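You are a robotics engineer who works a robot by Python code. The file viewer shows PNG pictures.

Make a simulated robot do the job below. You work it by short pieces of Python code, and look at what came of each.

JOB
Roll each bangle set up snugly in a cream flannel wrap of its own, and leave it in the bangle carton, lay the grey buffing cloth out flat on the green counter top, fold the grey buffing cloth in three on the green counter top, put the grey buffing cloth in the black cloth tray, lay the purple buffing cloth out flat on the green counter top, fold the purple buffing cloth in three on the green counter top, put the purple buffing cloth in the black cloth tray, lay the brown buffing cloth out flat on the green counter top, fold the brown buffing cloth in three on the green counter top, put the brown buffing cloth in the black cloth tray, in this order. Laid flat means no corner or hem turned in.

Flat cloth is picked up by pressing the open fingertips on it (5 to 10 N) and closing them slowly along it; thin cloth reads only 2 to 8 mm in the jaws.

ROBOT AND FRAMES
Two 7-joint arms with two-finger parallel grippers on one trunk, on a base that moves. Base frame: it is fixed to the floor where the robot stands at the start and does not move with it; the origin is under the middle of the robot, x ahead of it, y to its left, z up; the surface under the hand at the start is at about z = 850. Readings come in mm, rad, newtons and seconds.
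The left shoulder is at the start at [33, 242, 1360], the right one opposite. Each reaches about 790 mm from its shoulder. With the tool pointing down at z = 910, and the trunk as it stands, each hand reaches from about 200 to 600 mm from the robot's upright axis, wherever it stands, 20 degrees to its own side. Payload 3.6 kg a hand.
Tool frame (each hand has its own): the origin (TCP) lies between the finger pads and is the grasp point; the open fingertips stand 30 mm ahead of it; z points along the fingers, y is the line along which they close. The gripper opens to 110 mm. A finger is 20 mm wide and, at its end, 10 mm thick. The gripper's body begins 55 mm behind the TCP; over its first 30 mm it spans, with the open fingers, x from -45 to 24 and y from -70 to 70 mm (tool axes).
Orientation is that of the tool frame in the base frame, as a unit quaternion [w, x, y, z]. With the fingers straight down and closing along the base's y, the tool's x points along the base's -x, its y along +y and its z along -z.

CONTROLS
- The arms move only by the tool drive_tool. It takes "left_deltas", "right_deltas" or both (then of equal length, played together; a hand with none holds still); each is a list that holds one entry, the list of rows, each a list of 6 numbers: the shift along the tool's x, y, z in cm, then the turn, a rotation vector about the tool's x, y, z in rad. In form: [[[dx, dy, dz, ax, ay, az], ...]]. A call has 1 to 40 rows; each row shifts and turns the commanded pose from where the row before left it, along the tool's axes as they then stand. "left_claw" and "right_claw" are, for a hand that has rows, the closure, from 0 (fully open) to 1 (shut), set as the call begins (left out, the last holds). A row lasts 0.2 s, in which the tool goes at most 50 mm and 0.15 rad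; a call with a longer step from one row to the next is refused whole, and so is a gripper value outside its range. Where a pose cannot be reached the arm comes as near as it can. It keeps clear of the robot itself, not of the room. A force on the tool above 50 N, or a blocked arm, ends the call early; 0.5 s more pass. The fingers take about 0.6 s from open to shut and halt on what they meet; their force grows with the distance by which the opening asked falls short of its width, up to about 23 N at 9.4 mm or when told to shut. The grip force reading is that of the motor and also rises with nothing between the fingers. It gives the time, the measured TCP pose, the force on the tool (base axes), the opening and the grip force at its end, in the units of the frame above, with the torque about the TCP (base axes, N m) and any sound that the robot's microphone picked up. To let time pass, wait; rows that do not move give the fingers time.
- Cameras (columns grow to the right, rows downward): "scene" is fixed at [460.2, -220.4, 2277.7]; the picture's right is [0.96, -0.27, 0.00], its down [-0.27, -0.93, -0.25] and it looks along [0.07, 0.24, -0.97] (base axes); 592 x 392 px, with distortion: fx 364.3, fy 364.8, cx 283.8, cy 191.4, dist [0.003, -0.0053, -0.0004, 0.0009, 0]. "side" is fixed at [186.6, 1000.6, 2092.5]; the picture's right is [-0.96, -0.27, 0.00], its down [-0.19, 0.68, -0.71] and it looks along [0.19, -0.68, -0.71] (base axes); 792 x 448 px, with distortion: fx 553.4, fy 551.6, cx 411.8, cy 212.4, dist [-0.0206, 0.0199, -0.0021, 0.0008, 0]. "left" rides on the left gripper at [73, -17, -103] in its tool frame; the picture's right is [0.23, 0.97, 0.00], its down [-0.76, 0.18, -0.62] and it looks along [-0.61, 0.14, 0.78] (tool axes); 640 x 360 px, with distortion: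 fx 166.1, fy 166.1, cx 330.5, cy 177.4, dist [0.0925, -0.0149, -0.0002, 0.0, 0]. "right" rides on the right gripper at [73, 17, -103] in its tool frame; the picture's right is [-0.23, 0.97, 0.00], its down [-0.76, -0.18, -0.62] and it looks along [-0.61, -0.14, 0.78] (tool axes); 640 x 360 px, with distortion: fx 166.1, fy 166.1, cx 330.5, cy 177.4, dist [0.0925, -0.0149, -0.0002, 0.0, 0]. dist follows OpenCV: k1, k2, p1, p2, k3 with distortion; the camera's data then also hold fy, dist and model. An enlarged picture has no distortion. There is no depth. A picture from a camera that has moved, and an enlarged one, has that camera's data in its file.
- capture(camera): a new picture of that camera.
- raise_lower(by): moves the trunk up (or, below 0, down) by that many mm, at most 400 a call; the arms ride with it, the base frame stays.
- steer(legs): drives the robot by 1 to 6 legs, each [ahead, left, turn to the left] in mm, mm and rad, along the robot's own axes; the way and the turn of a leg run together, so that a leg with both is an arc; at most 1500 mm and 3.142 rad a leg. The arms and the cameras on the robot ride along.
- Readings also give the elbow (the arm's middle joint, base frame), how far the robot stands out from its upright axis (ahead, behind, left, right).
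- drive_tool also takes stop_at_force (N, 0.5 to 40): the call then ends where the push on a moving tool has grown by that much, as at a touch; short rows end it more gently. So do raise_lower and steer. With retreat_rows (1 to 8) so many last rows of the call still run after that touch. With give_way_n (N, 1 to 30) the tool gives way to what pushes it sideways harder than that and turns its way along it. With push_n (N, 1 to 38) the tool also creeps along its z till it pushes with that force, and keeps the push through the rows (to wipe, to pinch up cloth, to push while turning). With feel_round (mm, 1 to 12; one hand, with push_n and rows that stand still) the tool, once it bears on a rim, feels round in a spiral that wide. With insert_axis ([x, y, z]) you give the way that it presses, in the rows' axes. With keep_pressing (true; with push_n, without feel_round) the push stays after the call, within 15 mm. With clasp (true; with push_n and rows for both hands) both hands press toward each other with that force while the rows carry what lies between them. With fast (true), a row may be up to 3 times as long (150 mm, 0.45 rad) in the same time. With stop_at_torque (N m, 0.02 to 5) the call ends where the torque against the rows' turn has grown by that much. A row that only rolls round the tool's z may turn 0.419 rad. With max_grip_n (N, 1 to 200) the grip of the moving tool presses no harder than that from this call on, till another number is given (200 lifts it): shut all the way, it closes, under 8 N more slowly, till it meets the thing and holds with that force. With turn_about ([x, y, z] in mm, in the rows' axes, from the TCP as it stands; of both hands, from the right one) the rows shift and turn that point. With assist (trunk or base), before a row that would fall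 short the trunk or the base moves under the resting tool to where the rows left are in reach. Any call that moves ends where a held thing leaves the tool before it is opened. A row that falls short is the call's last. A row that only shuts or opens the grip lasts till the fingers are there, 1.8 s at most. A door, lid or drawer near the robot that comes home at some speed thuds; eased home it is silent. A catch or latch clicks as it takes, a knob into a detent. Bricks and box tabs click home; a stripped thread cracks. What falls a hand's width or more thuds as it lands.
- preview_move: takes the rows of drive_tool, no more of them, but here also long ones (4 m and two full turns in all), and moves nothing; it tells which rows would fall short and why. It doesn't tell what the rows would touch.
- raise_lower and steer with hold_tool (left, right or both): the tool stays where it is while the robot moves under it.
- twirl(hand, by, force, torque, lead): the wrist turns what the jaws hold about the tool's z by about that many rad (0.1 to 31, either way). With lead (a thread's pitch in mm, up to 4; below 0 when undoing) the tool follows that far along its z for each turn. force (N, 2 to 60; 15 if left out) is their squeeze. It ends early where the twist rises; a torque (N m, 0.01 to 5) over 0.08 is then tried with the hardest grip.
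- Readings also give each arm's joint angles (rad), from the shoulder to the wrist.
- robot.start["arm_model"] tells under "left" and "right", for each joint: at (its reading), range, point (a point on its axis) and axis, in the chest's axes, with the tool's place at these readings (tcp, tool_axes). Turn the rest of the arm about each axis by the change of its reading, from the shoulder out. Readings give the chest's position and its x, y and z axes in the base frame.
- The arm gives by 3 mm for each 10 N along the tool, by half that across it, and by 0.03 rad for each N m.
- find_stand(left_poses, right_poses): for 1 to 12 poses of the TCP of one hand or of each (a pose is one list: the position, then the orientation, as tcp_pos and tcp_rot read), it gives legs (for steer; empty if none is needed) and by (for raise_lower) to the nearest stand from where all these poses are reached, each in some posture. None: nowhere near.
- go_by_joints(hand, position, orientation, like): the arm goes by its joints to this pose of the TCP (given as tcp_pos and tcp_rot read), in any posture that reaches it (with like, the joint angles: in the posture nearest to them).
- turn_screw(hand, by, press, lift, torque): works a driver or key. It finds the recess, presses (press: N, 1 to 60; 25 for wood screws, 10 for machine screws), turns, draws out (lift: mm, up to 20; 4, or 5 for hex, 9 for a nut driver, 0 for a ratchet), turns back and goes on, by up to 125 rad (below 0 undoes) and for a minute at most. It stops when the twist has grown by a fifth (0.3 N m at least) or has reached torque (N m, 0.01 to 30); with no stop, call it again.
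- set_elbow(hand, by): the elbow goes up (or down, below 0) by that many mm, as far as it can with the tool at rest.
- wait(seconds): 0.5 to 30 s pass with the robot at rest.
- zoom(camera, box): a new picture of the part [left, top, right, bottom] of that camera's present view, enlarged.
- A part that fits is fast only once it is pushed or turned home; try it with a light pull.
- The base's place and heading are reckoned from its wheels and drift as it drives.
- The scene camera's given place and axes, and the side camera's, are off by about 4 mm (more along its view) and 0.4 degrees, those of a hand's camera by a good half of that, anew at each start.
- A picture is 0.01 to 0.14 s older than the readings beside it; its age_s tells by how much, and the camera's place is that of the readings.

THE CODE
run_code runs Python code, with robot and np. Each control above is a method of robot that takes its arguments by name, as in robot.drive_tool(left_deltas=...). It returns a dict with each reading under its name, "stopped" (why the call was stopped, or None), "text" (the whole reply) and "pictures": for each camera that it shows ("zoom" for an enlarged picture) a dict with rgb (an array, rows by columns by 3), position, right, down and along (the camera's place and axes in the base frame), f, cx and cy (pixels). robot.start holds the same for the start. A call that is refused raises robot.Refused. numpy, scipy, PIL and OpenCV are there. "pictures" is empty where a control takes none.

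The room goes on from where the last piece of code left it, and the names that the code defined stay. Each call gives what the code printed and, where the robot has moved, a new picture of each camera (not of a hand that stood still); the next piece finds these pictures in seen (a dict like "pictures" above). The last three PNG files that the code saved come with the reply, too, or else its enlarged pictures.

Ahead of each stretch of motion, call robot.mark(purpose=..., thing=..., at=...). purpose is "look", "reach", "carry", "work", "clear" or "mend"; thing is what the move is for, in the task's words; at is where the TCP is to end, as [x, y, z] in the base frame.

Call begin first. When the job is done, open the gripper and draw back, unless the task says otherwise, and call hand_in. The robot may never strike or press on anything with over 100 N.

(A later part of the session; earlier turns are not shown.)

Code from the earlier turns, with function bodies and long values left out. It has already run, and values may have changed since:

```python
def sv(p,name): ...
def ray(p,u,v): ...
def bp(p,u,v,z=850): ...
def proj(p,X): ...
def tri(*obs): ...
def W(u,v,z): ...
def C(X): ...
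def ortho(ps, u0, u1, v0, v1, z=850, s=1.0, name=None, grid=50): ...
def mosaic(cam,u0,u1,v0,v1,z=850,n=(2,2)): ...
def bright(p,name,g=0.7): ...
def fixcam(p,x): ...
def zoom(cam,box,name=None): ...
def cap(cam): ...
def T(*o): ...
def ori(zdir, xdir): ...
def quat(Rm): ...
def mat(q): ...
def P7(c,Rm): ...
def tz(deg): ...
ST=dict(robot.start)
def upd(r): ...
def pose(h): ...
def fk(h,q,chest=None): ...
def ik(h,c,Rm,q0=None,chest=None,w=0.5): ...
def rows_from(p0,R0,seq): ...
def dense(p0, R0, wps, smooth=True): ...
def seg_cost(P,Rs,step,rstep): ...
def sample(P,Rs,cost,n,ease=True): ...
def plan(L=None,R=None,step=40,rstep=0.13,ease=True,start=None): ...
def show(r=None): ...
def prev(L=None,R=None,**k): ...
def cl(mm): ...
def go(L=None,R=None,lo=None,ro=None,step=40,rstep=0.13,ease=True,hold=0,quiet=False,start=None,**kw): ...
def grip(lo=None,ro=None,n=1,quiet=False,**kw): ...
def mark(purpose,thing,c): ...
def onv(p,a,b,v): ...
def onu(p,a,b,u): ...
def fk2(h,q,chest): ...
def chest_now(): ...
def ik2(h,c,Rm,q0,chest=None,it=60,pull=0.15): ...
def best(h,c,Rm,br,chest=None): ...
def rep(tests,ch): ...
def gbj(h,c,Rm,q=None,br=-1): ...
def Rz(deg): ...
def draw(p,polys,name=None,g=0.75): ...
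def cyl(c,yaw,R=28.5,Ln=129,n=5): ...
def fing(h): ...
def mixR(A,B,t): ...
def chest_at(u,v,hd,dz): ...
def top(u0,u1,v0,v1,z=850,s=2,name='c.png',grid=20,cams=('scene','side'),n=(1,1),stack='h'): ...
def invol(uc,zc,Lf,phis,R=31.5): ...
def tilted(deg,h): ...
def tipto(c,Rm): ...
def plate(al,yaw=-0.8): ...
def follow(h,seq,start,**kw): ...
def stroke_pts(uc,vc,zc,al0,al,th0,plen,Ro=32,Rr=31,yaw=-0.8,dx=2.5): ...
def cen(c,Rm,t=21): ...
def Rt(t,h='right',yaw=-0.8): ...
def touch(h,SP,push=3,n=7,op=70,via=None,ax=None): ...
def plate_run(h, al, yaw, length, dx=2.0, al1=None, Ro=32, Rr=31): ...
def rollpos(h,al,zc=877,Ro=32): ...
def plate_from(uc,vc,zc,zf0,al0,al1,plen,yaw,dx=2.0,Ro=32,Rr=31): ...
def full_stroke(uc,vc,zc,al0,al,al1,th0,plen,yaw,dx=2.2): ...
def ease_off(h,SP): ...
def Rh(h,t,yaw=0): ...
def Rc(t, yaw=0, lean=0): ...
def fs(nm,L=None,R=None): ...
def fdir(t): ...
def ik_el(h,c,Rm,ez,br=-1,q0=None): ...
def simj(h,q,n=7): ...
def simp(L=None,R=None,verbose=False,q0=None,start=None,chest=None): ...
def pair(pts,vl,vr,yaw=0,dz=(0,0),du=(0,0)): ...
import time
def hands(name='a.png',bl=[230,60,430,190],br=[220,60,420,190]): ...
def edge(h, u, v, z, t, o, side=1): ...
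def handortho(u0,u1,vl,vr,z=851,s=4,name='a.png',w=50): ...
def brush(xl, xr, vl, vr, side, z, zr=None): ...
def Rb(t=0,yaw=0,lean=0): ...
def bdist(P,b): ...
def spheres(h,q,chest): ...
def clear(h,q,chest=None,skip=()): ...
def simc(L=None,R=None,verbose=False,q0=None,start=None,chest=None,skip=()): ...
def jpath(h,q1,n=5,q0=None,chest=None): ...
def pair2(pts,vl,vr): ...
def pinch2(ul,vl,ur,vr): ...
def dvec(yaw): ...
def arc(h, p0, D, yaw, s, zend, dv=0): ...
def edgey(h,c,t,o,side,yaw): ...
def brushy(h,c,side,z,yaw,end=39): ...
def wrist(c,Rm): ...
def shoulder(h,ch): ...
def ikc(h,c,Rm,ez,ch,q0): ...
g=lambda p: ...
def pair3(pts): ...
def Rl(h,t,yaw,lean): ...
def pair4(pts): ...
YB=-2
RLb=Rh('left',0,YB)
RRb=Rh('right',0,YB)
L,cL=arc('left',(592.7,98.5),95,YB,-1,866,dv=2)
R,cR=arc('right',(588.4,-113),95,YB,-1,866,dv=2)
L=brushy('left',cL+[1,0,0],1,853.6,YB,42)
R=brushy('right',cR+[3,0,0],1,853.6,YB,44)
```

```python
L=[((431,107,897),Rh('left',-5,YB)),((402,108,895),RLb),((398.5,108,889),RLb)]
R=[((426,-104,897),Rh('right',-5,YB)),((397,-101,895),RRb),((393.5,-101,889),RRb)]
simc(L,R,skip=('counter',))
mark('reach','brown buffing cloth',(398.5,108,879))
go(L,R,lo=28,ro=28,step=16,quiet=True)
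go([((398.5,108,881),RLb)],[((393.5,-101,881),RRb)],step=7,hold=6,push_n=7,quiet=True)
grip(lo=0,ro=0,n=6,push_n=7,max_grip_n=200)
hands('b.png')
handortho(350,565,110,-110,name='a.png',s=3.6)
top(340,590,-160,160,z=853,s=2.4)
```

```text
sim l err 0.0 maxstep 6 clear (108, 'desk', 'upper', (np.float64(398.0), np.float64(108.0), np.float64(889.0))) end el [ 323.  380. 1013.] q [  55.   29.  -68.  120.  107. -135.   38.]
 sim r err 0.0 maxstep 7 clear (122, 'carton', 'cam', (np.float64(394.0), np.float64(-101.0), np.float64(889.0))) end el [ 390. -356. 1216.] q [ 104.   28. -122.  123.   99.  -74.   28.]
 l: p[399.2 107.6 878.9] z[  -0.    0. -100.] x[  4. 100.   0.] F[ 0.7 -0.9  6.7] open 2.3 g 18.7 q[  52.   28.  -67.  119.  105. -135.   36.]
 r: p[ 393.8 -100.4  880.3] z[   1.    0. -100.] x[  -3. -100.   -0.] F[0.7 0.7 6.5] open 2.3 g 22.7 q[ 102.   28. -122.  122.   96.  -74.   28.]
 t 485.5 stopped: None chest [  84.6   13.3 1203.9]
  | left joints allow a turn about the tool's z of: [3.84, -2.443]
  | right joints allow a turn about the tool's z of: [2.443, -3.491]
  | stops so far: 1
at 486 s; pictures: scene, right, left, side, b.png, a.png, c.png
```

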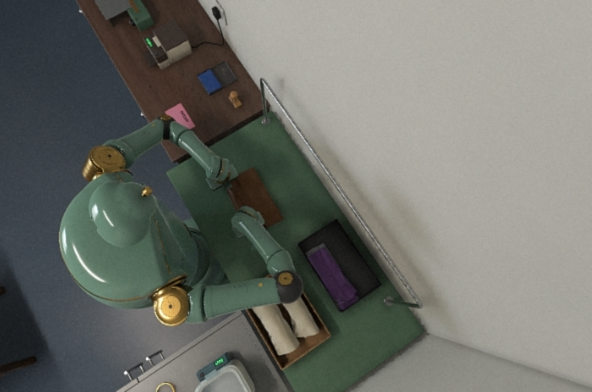

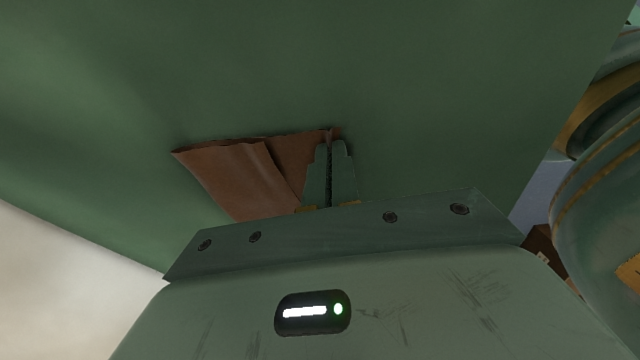

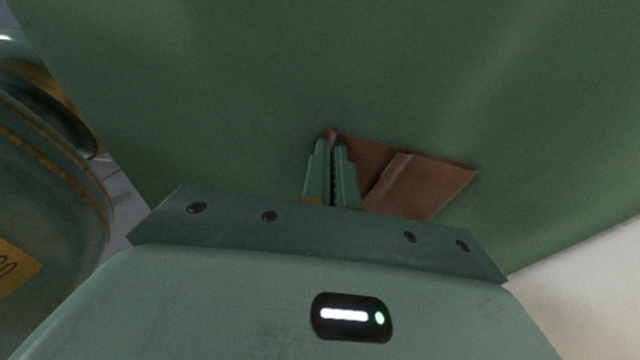

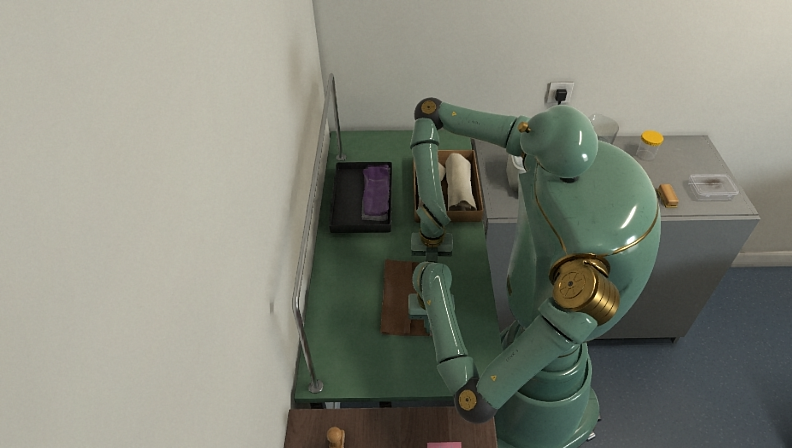

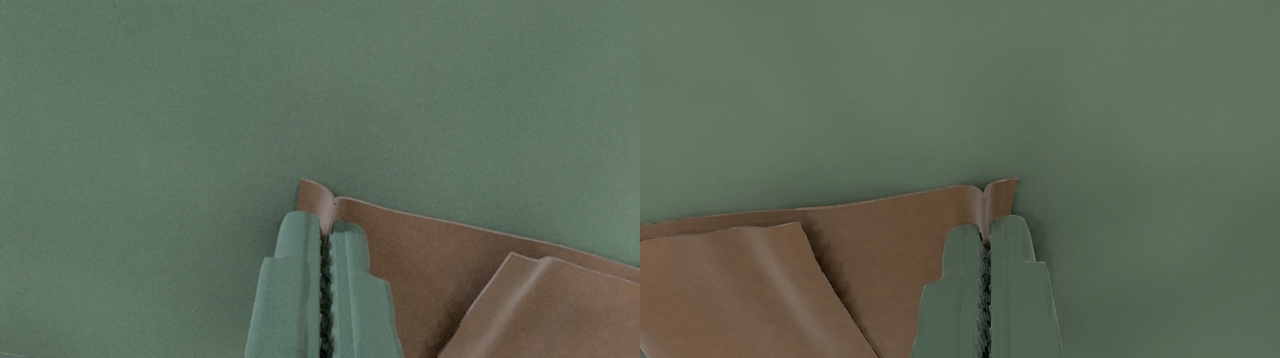

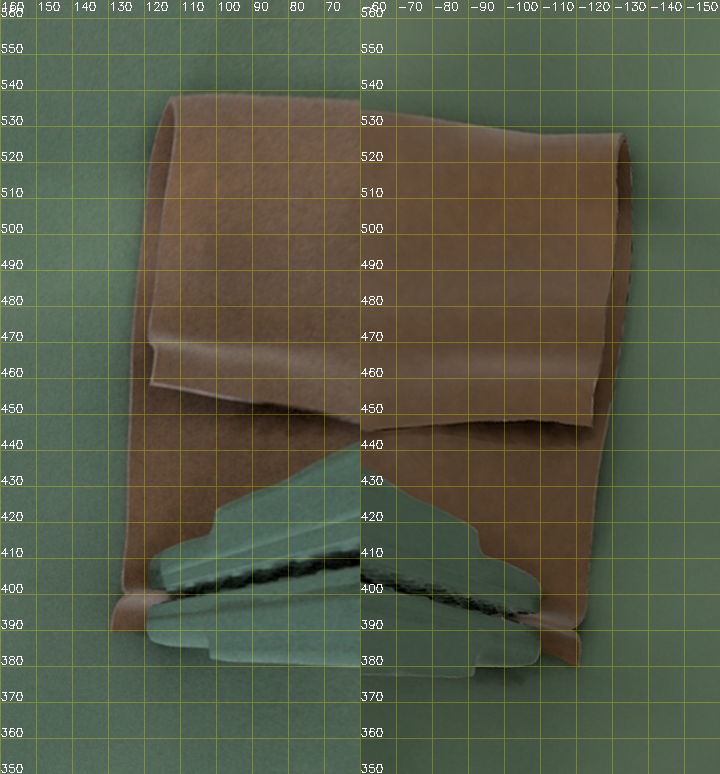

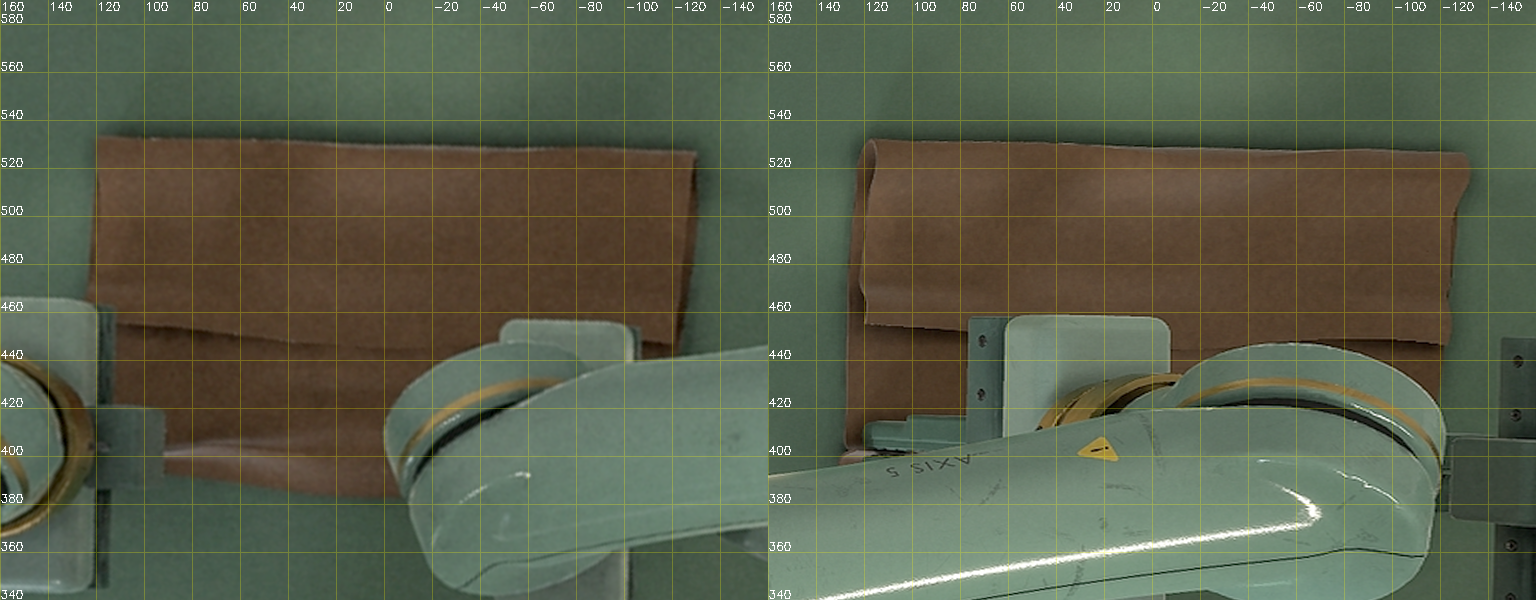

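```python
L,cL=arc('left',(399.2,107.8),96,YB,1,869,dv=-3);R,cR=arc('right',(393.8,-100.6),93,YB,1,869,dv=-4)
print(cL,cR);simc(L,R,skip=('counter',))
mark('work','brown buffing cloth',L[-1][0])
go(L,R,step=14,quiet=True)
grip(lo=24,ro=24,n=2)
hands('b.png')
handortho(415,555,110,-110,z=856,name='a.png')
top(380,580,-160,160,z=853,s=2.4)
```

```text
[495.  101.5 869. ] [ 486.6 -107.8  869. ]
 sim l err 0.0 maxstep 10 clear (106, 'rail', 'wrist', (np.float64(504.0), np.float64(101.0), np.float64(898.0))) end el [ 372.  315. 1050.] q [  66.   16.  -63.   79.  126. -141.   20.]
 sim r err 0.0 maxstep 10 clear (110, 'tray', 'cam', (np.float64(496.0), np.float64(-108.0), np.float64(898.0))) end el [ 401. -325. 1198.] q [  99.   23. -116.   85.  137.  -88.   -7.]
 l: p[504.2 101.2 894.4] z[-31.   2. -95.] x[  4. 100.   1.] F[-0.1  0.2  0.2] open 24.4 g 0.2 q[  66.   16.  -65.   79.  126. -140.   19.]
 r: p[ 496.1 -108.5  893.9] z[-31.   1. -95.] x[  -3. -100.   -0.] F[-0.2 -0.2  0.2] open 24.3 g 0.0 q[  98.   23. -115.   85.  136.  -89.   -7.]
 t 489.1 stopped: None chest [  85.4   13.2 1203.8]
  | left joints allow a turn about the tool's z of: [3.491, -3.491]
  | right joints allow a turn about the tool's z of: [3.491, -3.665]
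  | stops so far: 1
at 489 s; pictures: scene, right, left, side, b.png, a.png, c.png
```

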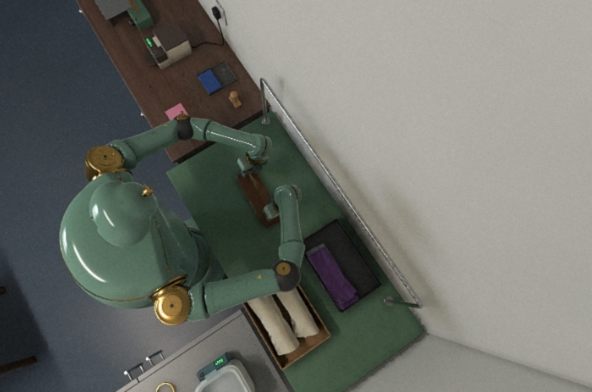

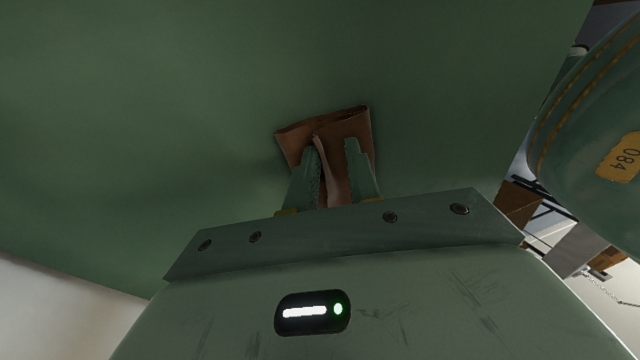

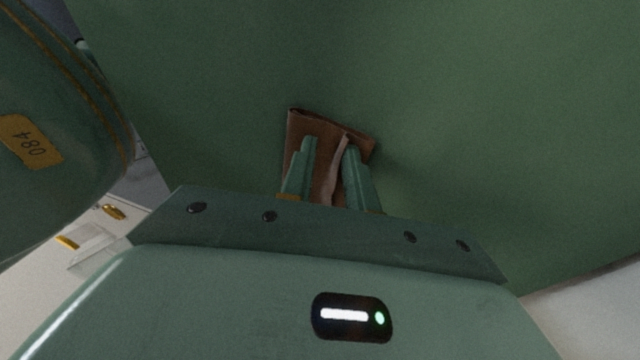

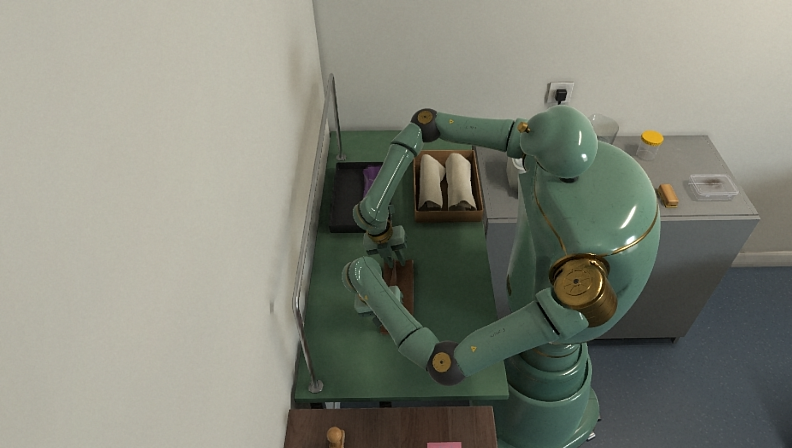

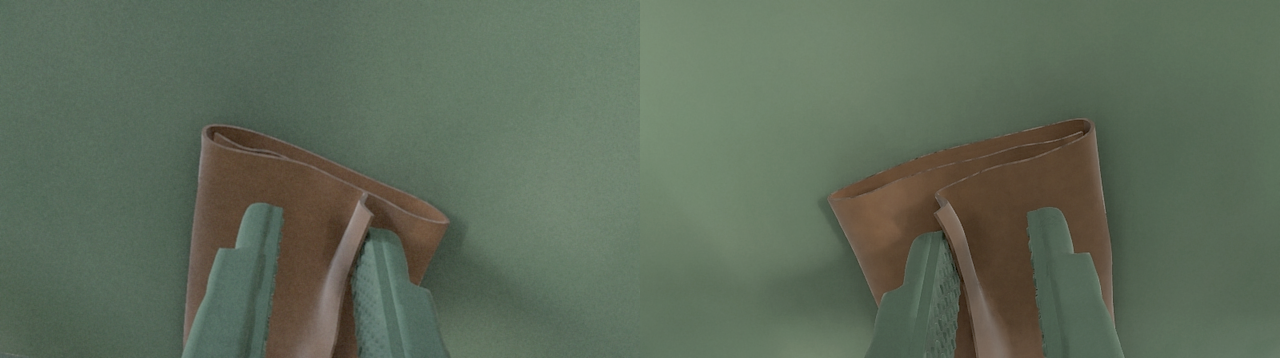

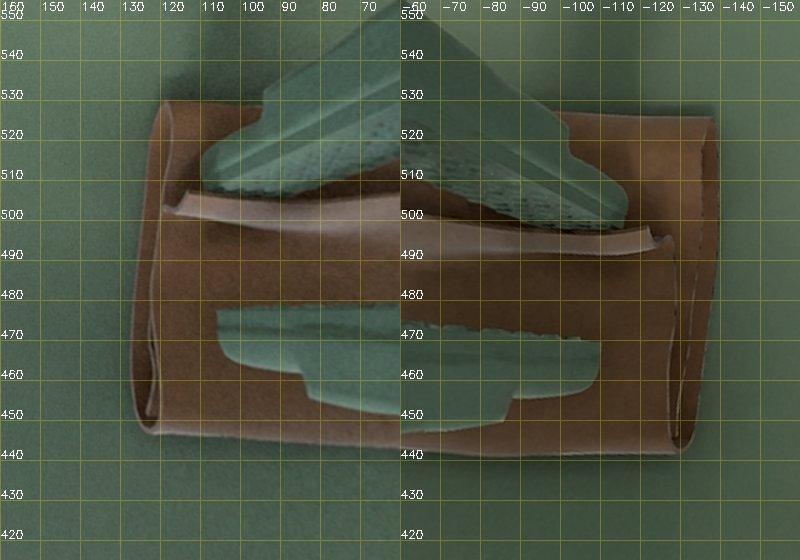

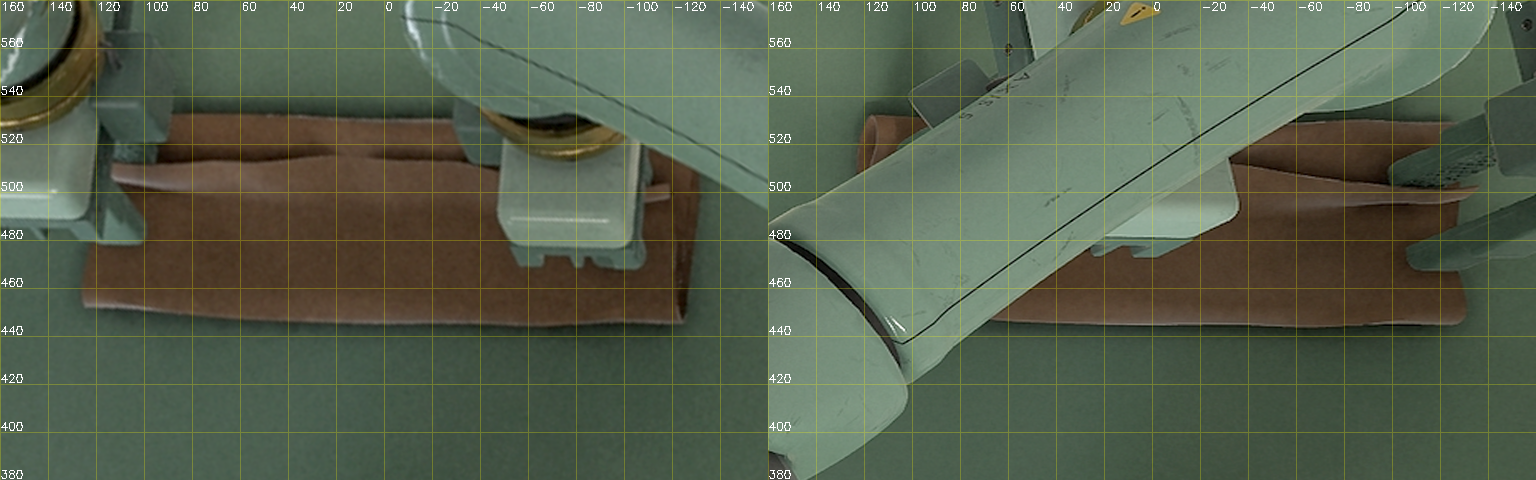

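```python
L=brushy('left',cL+[4,0,0],-1,858.5,YB,36);R=brushy('right',cR+[3,0,0],-1,858.5,YB,36)
simc(L,R,skip=('counter',))
mark('work','brown buffing cloth',L[-1][0])
go(L,R,lo=40,ro=40,step=10)
hands('b.png',[180,70,380,195],[280,60,510,200])
handortho(415,555,110,-110,z=856,name='a.png')
top(380,580,-160,160,z=853,s=2.4)
```

```text
sim l err 0.0 maxstep 8 clear (103, 'desk', 'upper', (np.float64(503.0), np.float64(101.0), np.float64(891.0))) end el [ 348.  321. 1015.] q [  57.   17.  -55.   91.   88. -128.    8.]
 sim r err 0.0 maxstep 9 clear (101, 'tray', 'cam', (np.float64(541.0), np.float64(-110.0), np.float64(891.0))) end el [ 397. -340. 1207.] q [ 101.   25. -118.   96.  102.  -72.    5.]
 l: p[551.   99.8 891.8] z[ 14.  -1. -99.] x[  4. 100.  -0.] F[-0.2  0.1  0.6] open 40.4 g 0.0 q[  56.   16.  -54.   91.   88. -129.    8.]
 r: p[ 540.8 -109.9  891.4] z[ 13.  -1. -99.] x[  -4. -100.    0.] F[ 0.1 -0.4 -0.1] open 40.3 g 0.1 q[ 102.   25. -118.   96.  103.  -72.    6.]
 t 491.6 stopped: None chest [  85.3   13.2 1203.6]
  | left joints allow a turn about the tool's z of: [3.142, -2.793]
  | right joints allow a turn about the tool's z of: [2.967, -3.142]
  | stops so far: 1
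at 492 s; pictures: scene, right, left, side, b.png, a.png, c.png
```

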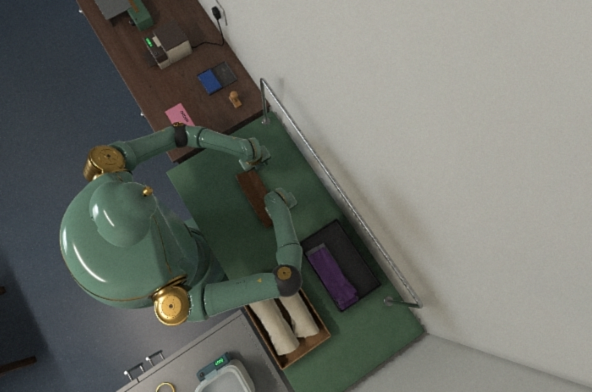

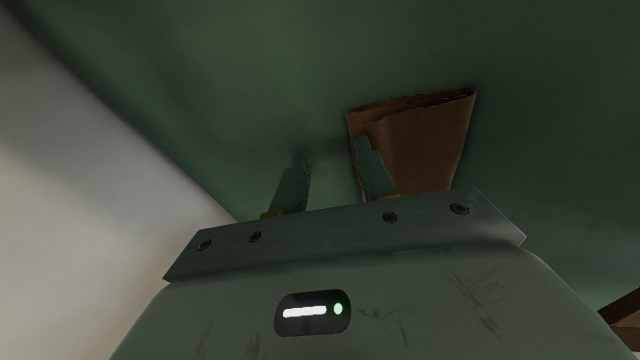

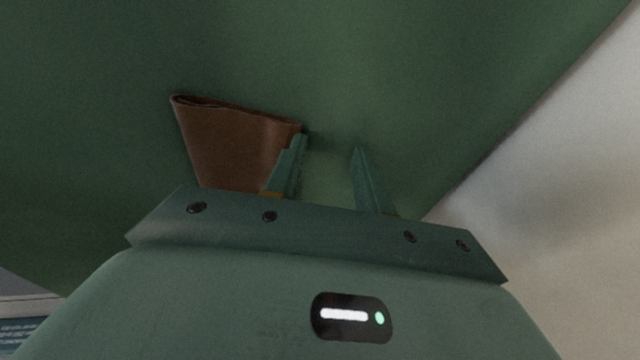

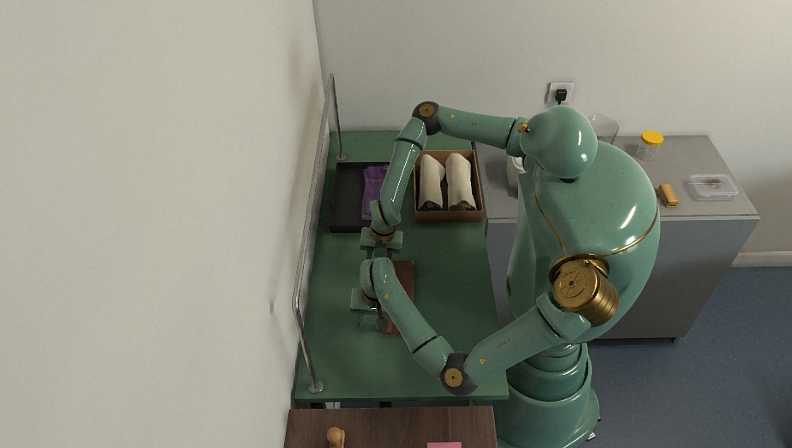

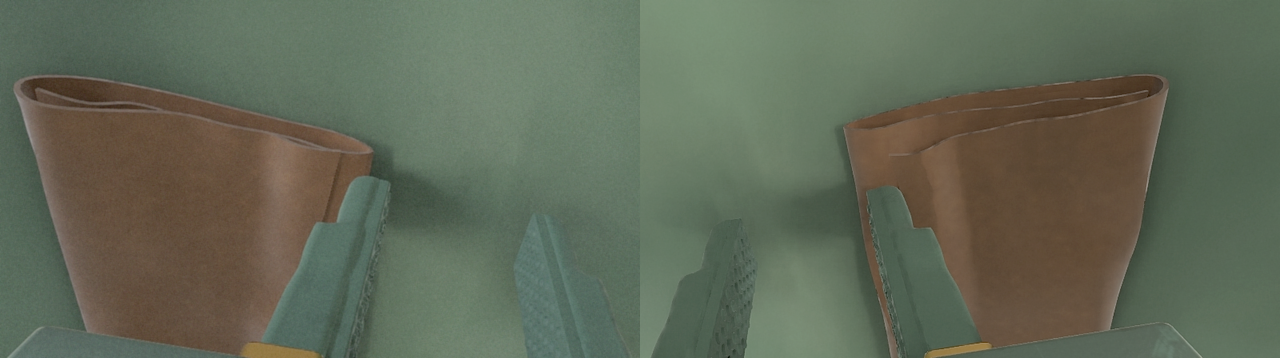

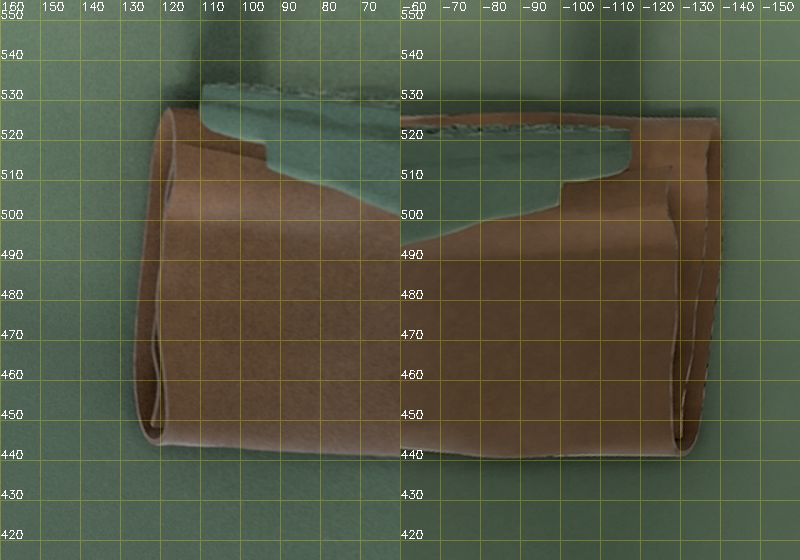

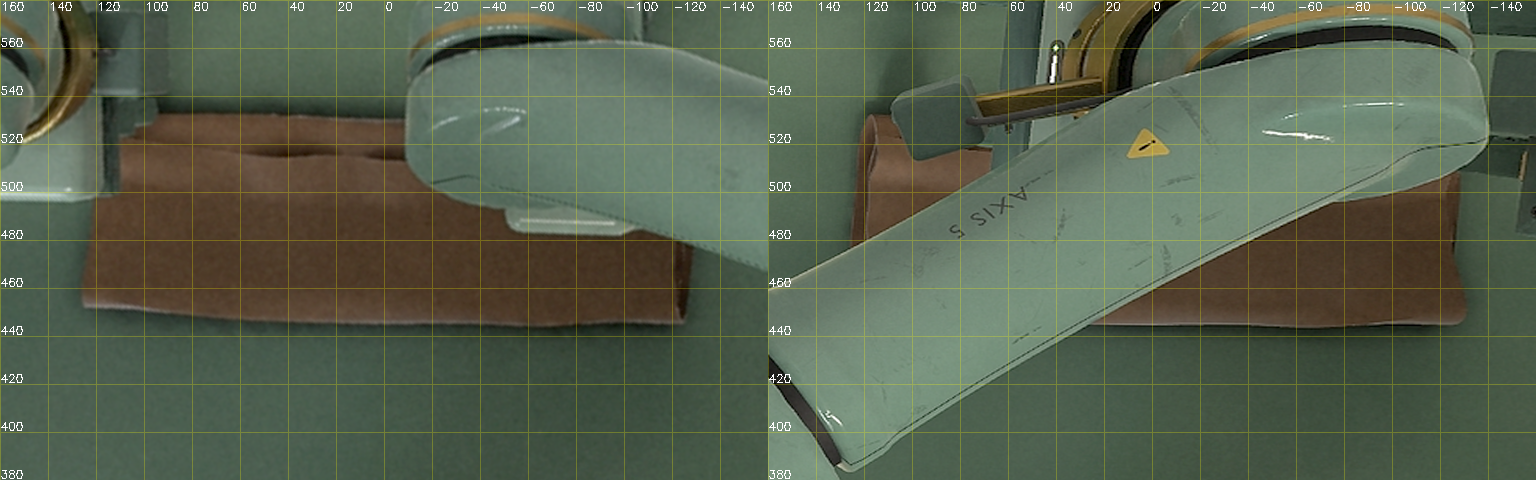

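```python
Rr=[((543,-110,908),Rh('right',7,YB)),((522,-105,940),Rz(-37)@Rh('right',3)),((479,-99,935),Rb(5,-1))]
Ll=[((553,100,908),Rh('left',7,YB)),((525,120,955),Rh('left',10,-1)),((475,170,1020),Rh('left',15))]
simc(Ll,Rr,skip=('counter',))
carry=[tipto(c,Rb(t,0,l)) for c,t,l in[((483,-99,855),5,0),((490,-102,905),5,0),((530,-108,975),7,0),((610,-135,1030),11,0),((640,-200,1040),13,0),((640,-298,1038),13,0),((641,-366,1012),13,2),((643,-430,962),12,3),((644,-462,912),9,3),((644,-484,866),6,3)]]
simc(None,Rr+carry,skip=('counter',))
p=prev(Ll,Rr)
if 'every row' in p['text']:
    mark('reach','folded brown buffing cloth',(480,-99,882))
    go(Ll,Rr,lo=60,step=25)
    top(380,600,-160,180,z=856,s=2.4)
    a=cap('right');zz=zoom('right',[260,20,640,200]);bright(zz,'b.png')
    ortho([a,zz],415,555,-170,50,z=857,s=4,grid=10,name='a.png')
```

```text
sim l err 0.0 maxstep 5 clear (117, 'desk', 'upper', (np.float64(552.0), np.float64(101.0), np.float64(910.0))) end el [ 346.  427. 1097.] q [  71.   38.  -59.  125.  118. -140.   37.]
 sim r err 0.0 maxstep 7 clear (119, 'tray', 'cam', (np.float64(542.0), np.float64(-110.0), np.float64(909.0))) end el [ 389. -325. 1289.] q [ 118.   22. -130.  111.  110.  -63.  100.]
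 sim r err 0.0 maxstep 9 clear (27, 'rail', 'body', (np.float64(633.0), np.float64(-212.0), np.float64(1069.0))) end el [ 352. -419. 1176.] q [  95.   42. -119.   40.  131.  -74.   16.]
n [14, 14] every row is in reach
 l: p[ 474.2  169.6 1019. ] z[ 26.   0. -97.] x[ -0. 100.   0.] F[-0.2 -0.4  0.8] open 60.5 g 0.0 q[  71.   38.  -60.  125.  118. -139.   37.]
 r: p[478.8 -99.3 934.3] z[   9.    0. -100.] x[-100.    1.   -9.] F[ 0.  -0.2  0. ] open 40.3 g 0.1 q[ 116.   24. -127.  111.  109.  -66.  102.]
 t 494.8 stopped: None chest [  85.3   13.3 1204.1]
  | left joints allow a turn about the tool's z of: [3.84, -2.443]
  | right joints allow a turn about the tool's z of: [1.396, -4.887]
  | stops so far: 1
at 495 s; pictures: scene, right, left, side, c.png, b.png, a.png
```

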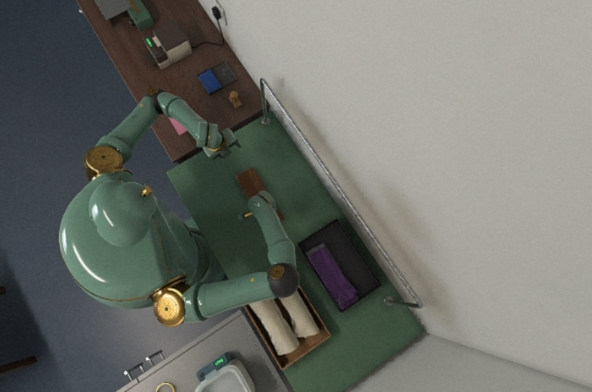

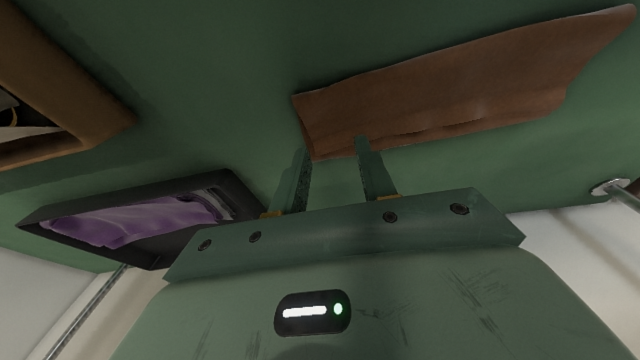

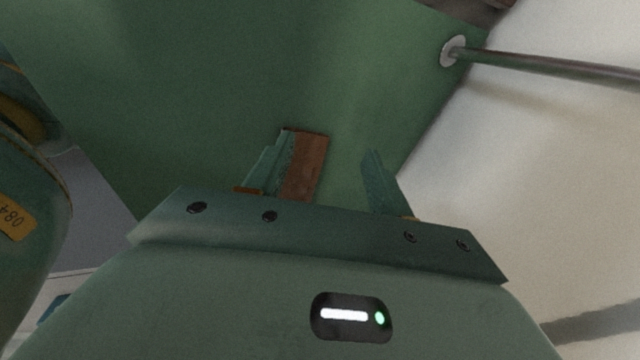

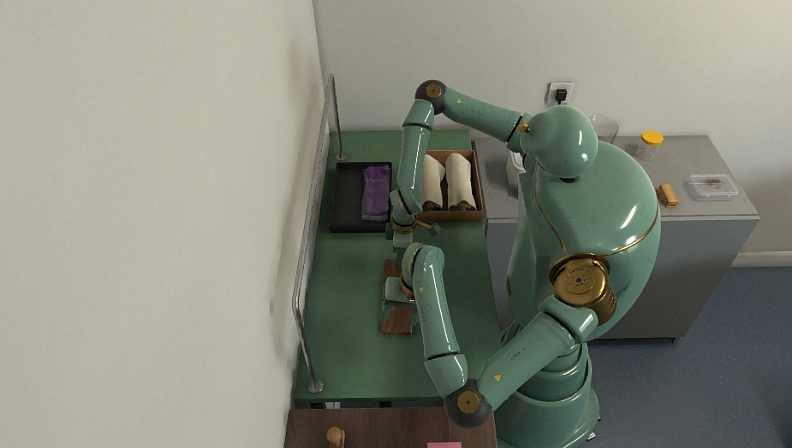

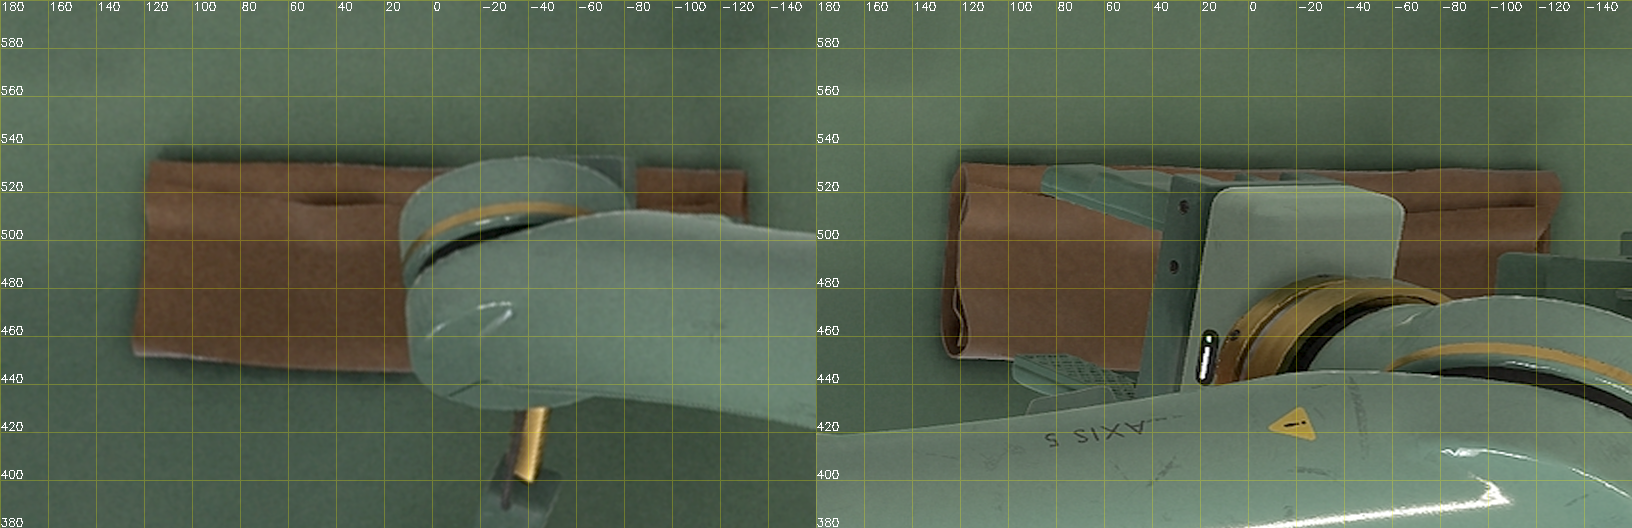

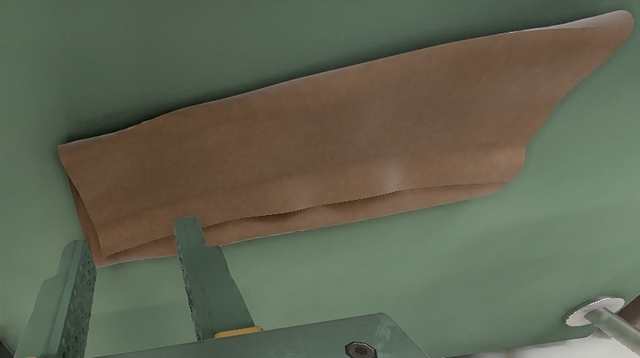

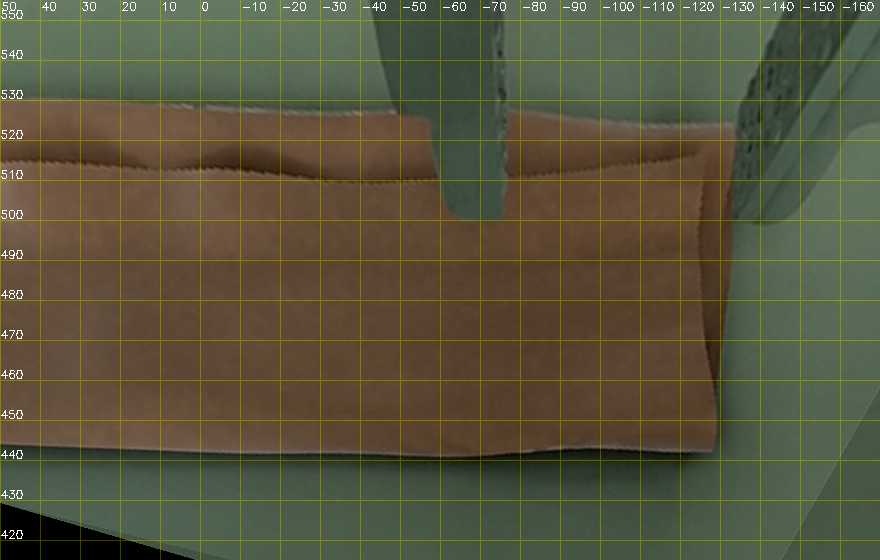

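```python
time.sleep(0.8)
RP=Rb(5,-1)
mark('reach','folded brown buffing cloth',(481,-97,882))
go(None,[((480,-97,905),RP),((480.5,-97,894),RP)],step=18,quiet=True)
go(None,[((481,-97,885.5),RP)],step=7,hold=6,push_n=7,quiet=True)
r=grip(ro=0,n=6,push_n=7,max_grip_n=200)
z0=zoom('right',[275,95,385,165]);bright(z0,'c.png',0.6)
if ST['right_opening']>2.9:
    mark('carry','folded brown buffing cloth',(641,-484,890))
    go(None,[((481,-97,900),RP),((487,-100,935),RP)],step=14)
bright(zoom('right',[220,50,480,200]),'a.png',0.6)
p=cap('side');q=proj(p,[W(487,-95,880)])[0]
bright(zoom('side',[q[0]-60,q[1]-30,q[0]+60,q[1]+80]),'b.png',0.6)
```

```text
l: p[ 473.8  170.4 1019.8] z[ 26.   0. -97.] x[ -0. 100.   0.] F[0.  0.  0.9] open 60.5 g 0.0 q[  71.   38.  -60.  125.  118. -139.   37.]
 r: p[481.9 -97.  882.2] z[   9.    0. -100.] x[-100.    1.   -9.] F[-0.5  0.5  9.4] open 3.9 g 6.1 q[ 107.   22. -127.  107.  100.  -64.  103.]
 t 504.3 stopped: None chest [  84.6   13.6 1204.6]
  | right joints allow a turn about the tool's z of: [1.222, -4.887]
  | stops so far: 1
 l: p[ 474.2  170.3 1019.5] z[ 26.   0. -97.] x[ -0. 100.   0.] F[0.2 0.1 0.8] open 60.5 g 0.1 q[  71.   38.  -60.  125.  118. -139.   37.]
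 r: p[ 486.3 -100.5  931.7] z[   8.   -0. -100.] x[-100.    2.   -8.] F[ 0.2 -0.4 -0.2] open 3.6 g 5.5 q[ 114.   24. -125.  109.  109.  -68.  101.]
 t 505.7 stopped: None chest [  84.9   13.5 1204.6]
  | right joints allow a turn about the tool's z of: [1.396, -4.887]
  | stops so far: 1
at 506 s; pictures: scene, right, side, c.png, a.png, b.png
```

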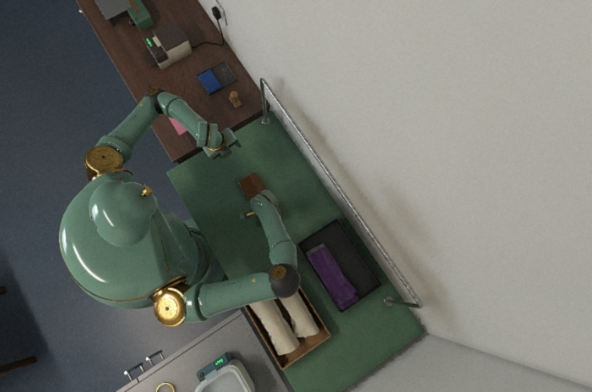

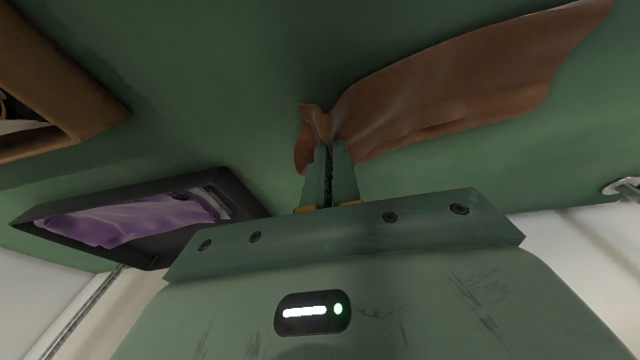

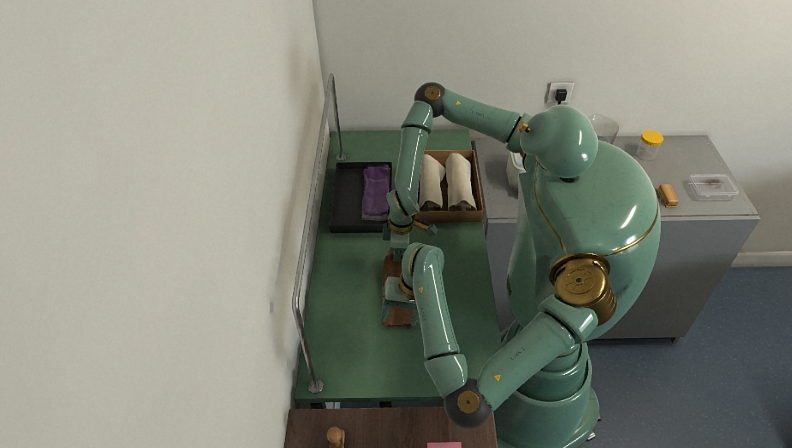

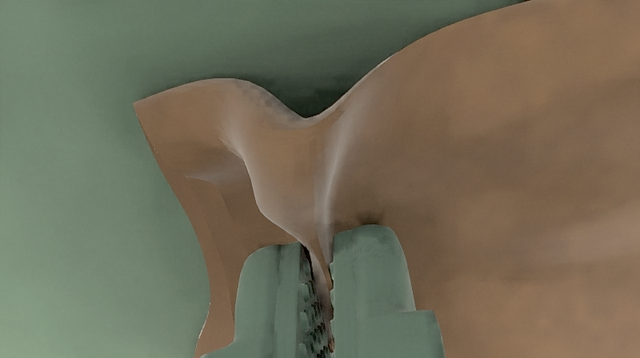

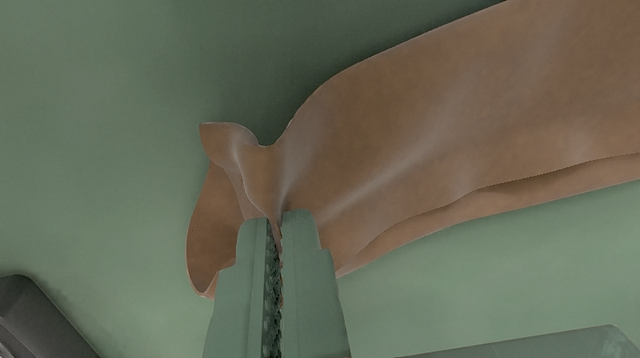

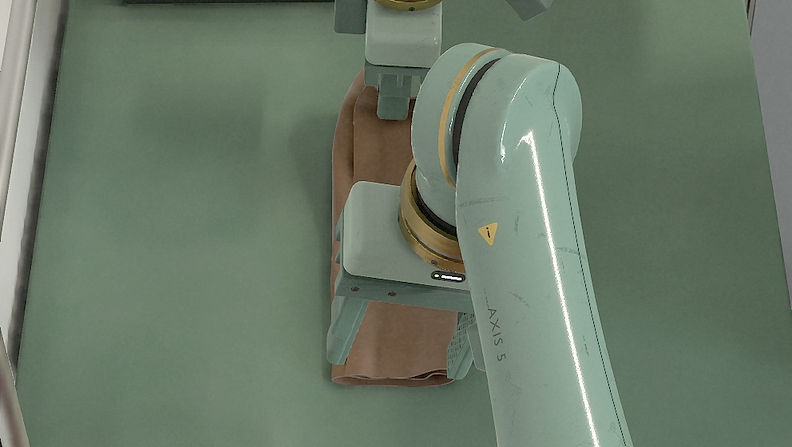

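```python
Rr=[tipto(c,Rb(t,0,l)) for c,t,l in[((530,-106,975),7,0),((605,-130,1032),11,0),((636,-195,1045),13,0),((636,-262,1043),13,0)]]
simc(None,Rr)
p=prev(None,Rr,step=22)
if 'every row' in p['text']:
    mark('carry','folded brown buffing cloth',(641,-484,890))
    go(None,Rr,step=22)
    top(480,750,-400,-100,z=855,s=2.4,name='c.png')
    a=cap('right');zz=zoom('right',[230,10,500,200]);bright(zz,'a.png',0.6)
    bright(zoom('side',[300,140,420,280]),'b.png',0.6)
```

```text
sim r err 0.0 maxstep 4 clear (31, 'rail', 'body', (np.float64(629.0), np.float64(-213.0), np.float64(1074.0))) end el [ 341. -411. 1293.] q [ 121.   40. -118.   83.  125.  -84.   63.]
n [16] every row is in reach
 l: p[ 474.3  170.2 1019.5] z[ 26.   0. -97.] x[ -0. 100.   0.] F[-0.1  0.1  0.6] open 60.5 g 0.0 q[  72.   38.  -60.  125.  118. -139.   37.]
 r: p[ 629.4 -261.9 1072.9] z[ 22.   0. -97.] x[-97.   0. -22.] F[-0.2 -0.3 -0.3] open 3.6 g 5.8 q[ 122.   41. -118.   83.  126.  -84.   63.]
 t 510.1 stopped: None chest [  85.1   13.5 1204.1]
  | right joints allow a turn about the tool's z of: [2.094, -4.363]
  | stops so far: 1
at 510 s; pictures: scene, right, side, c.png, a.png, b.png
```

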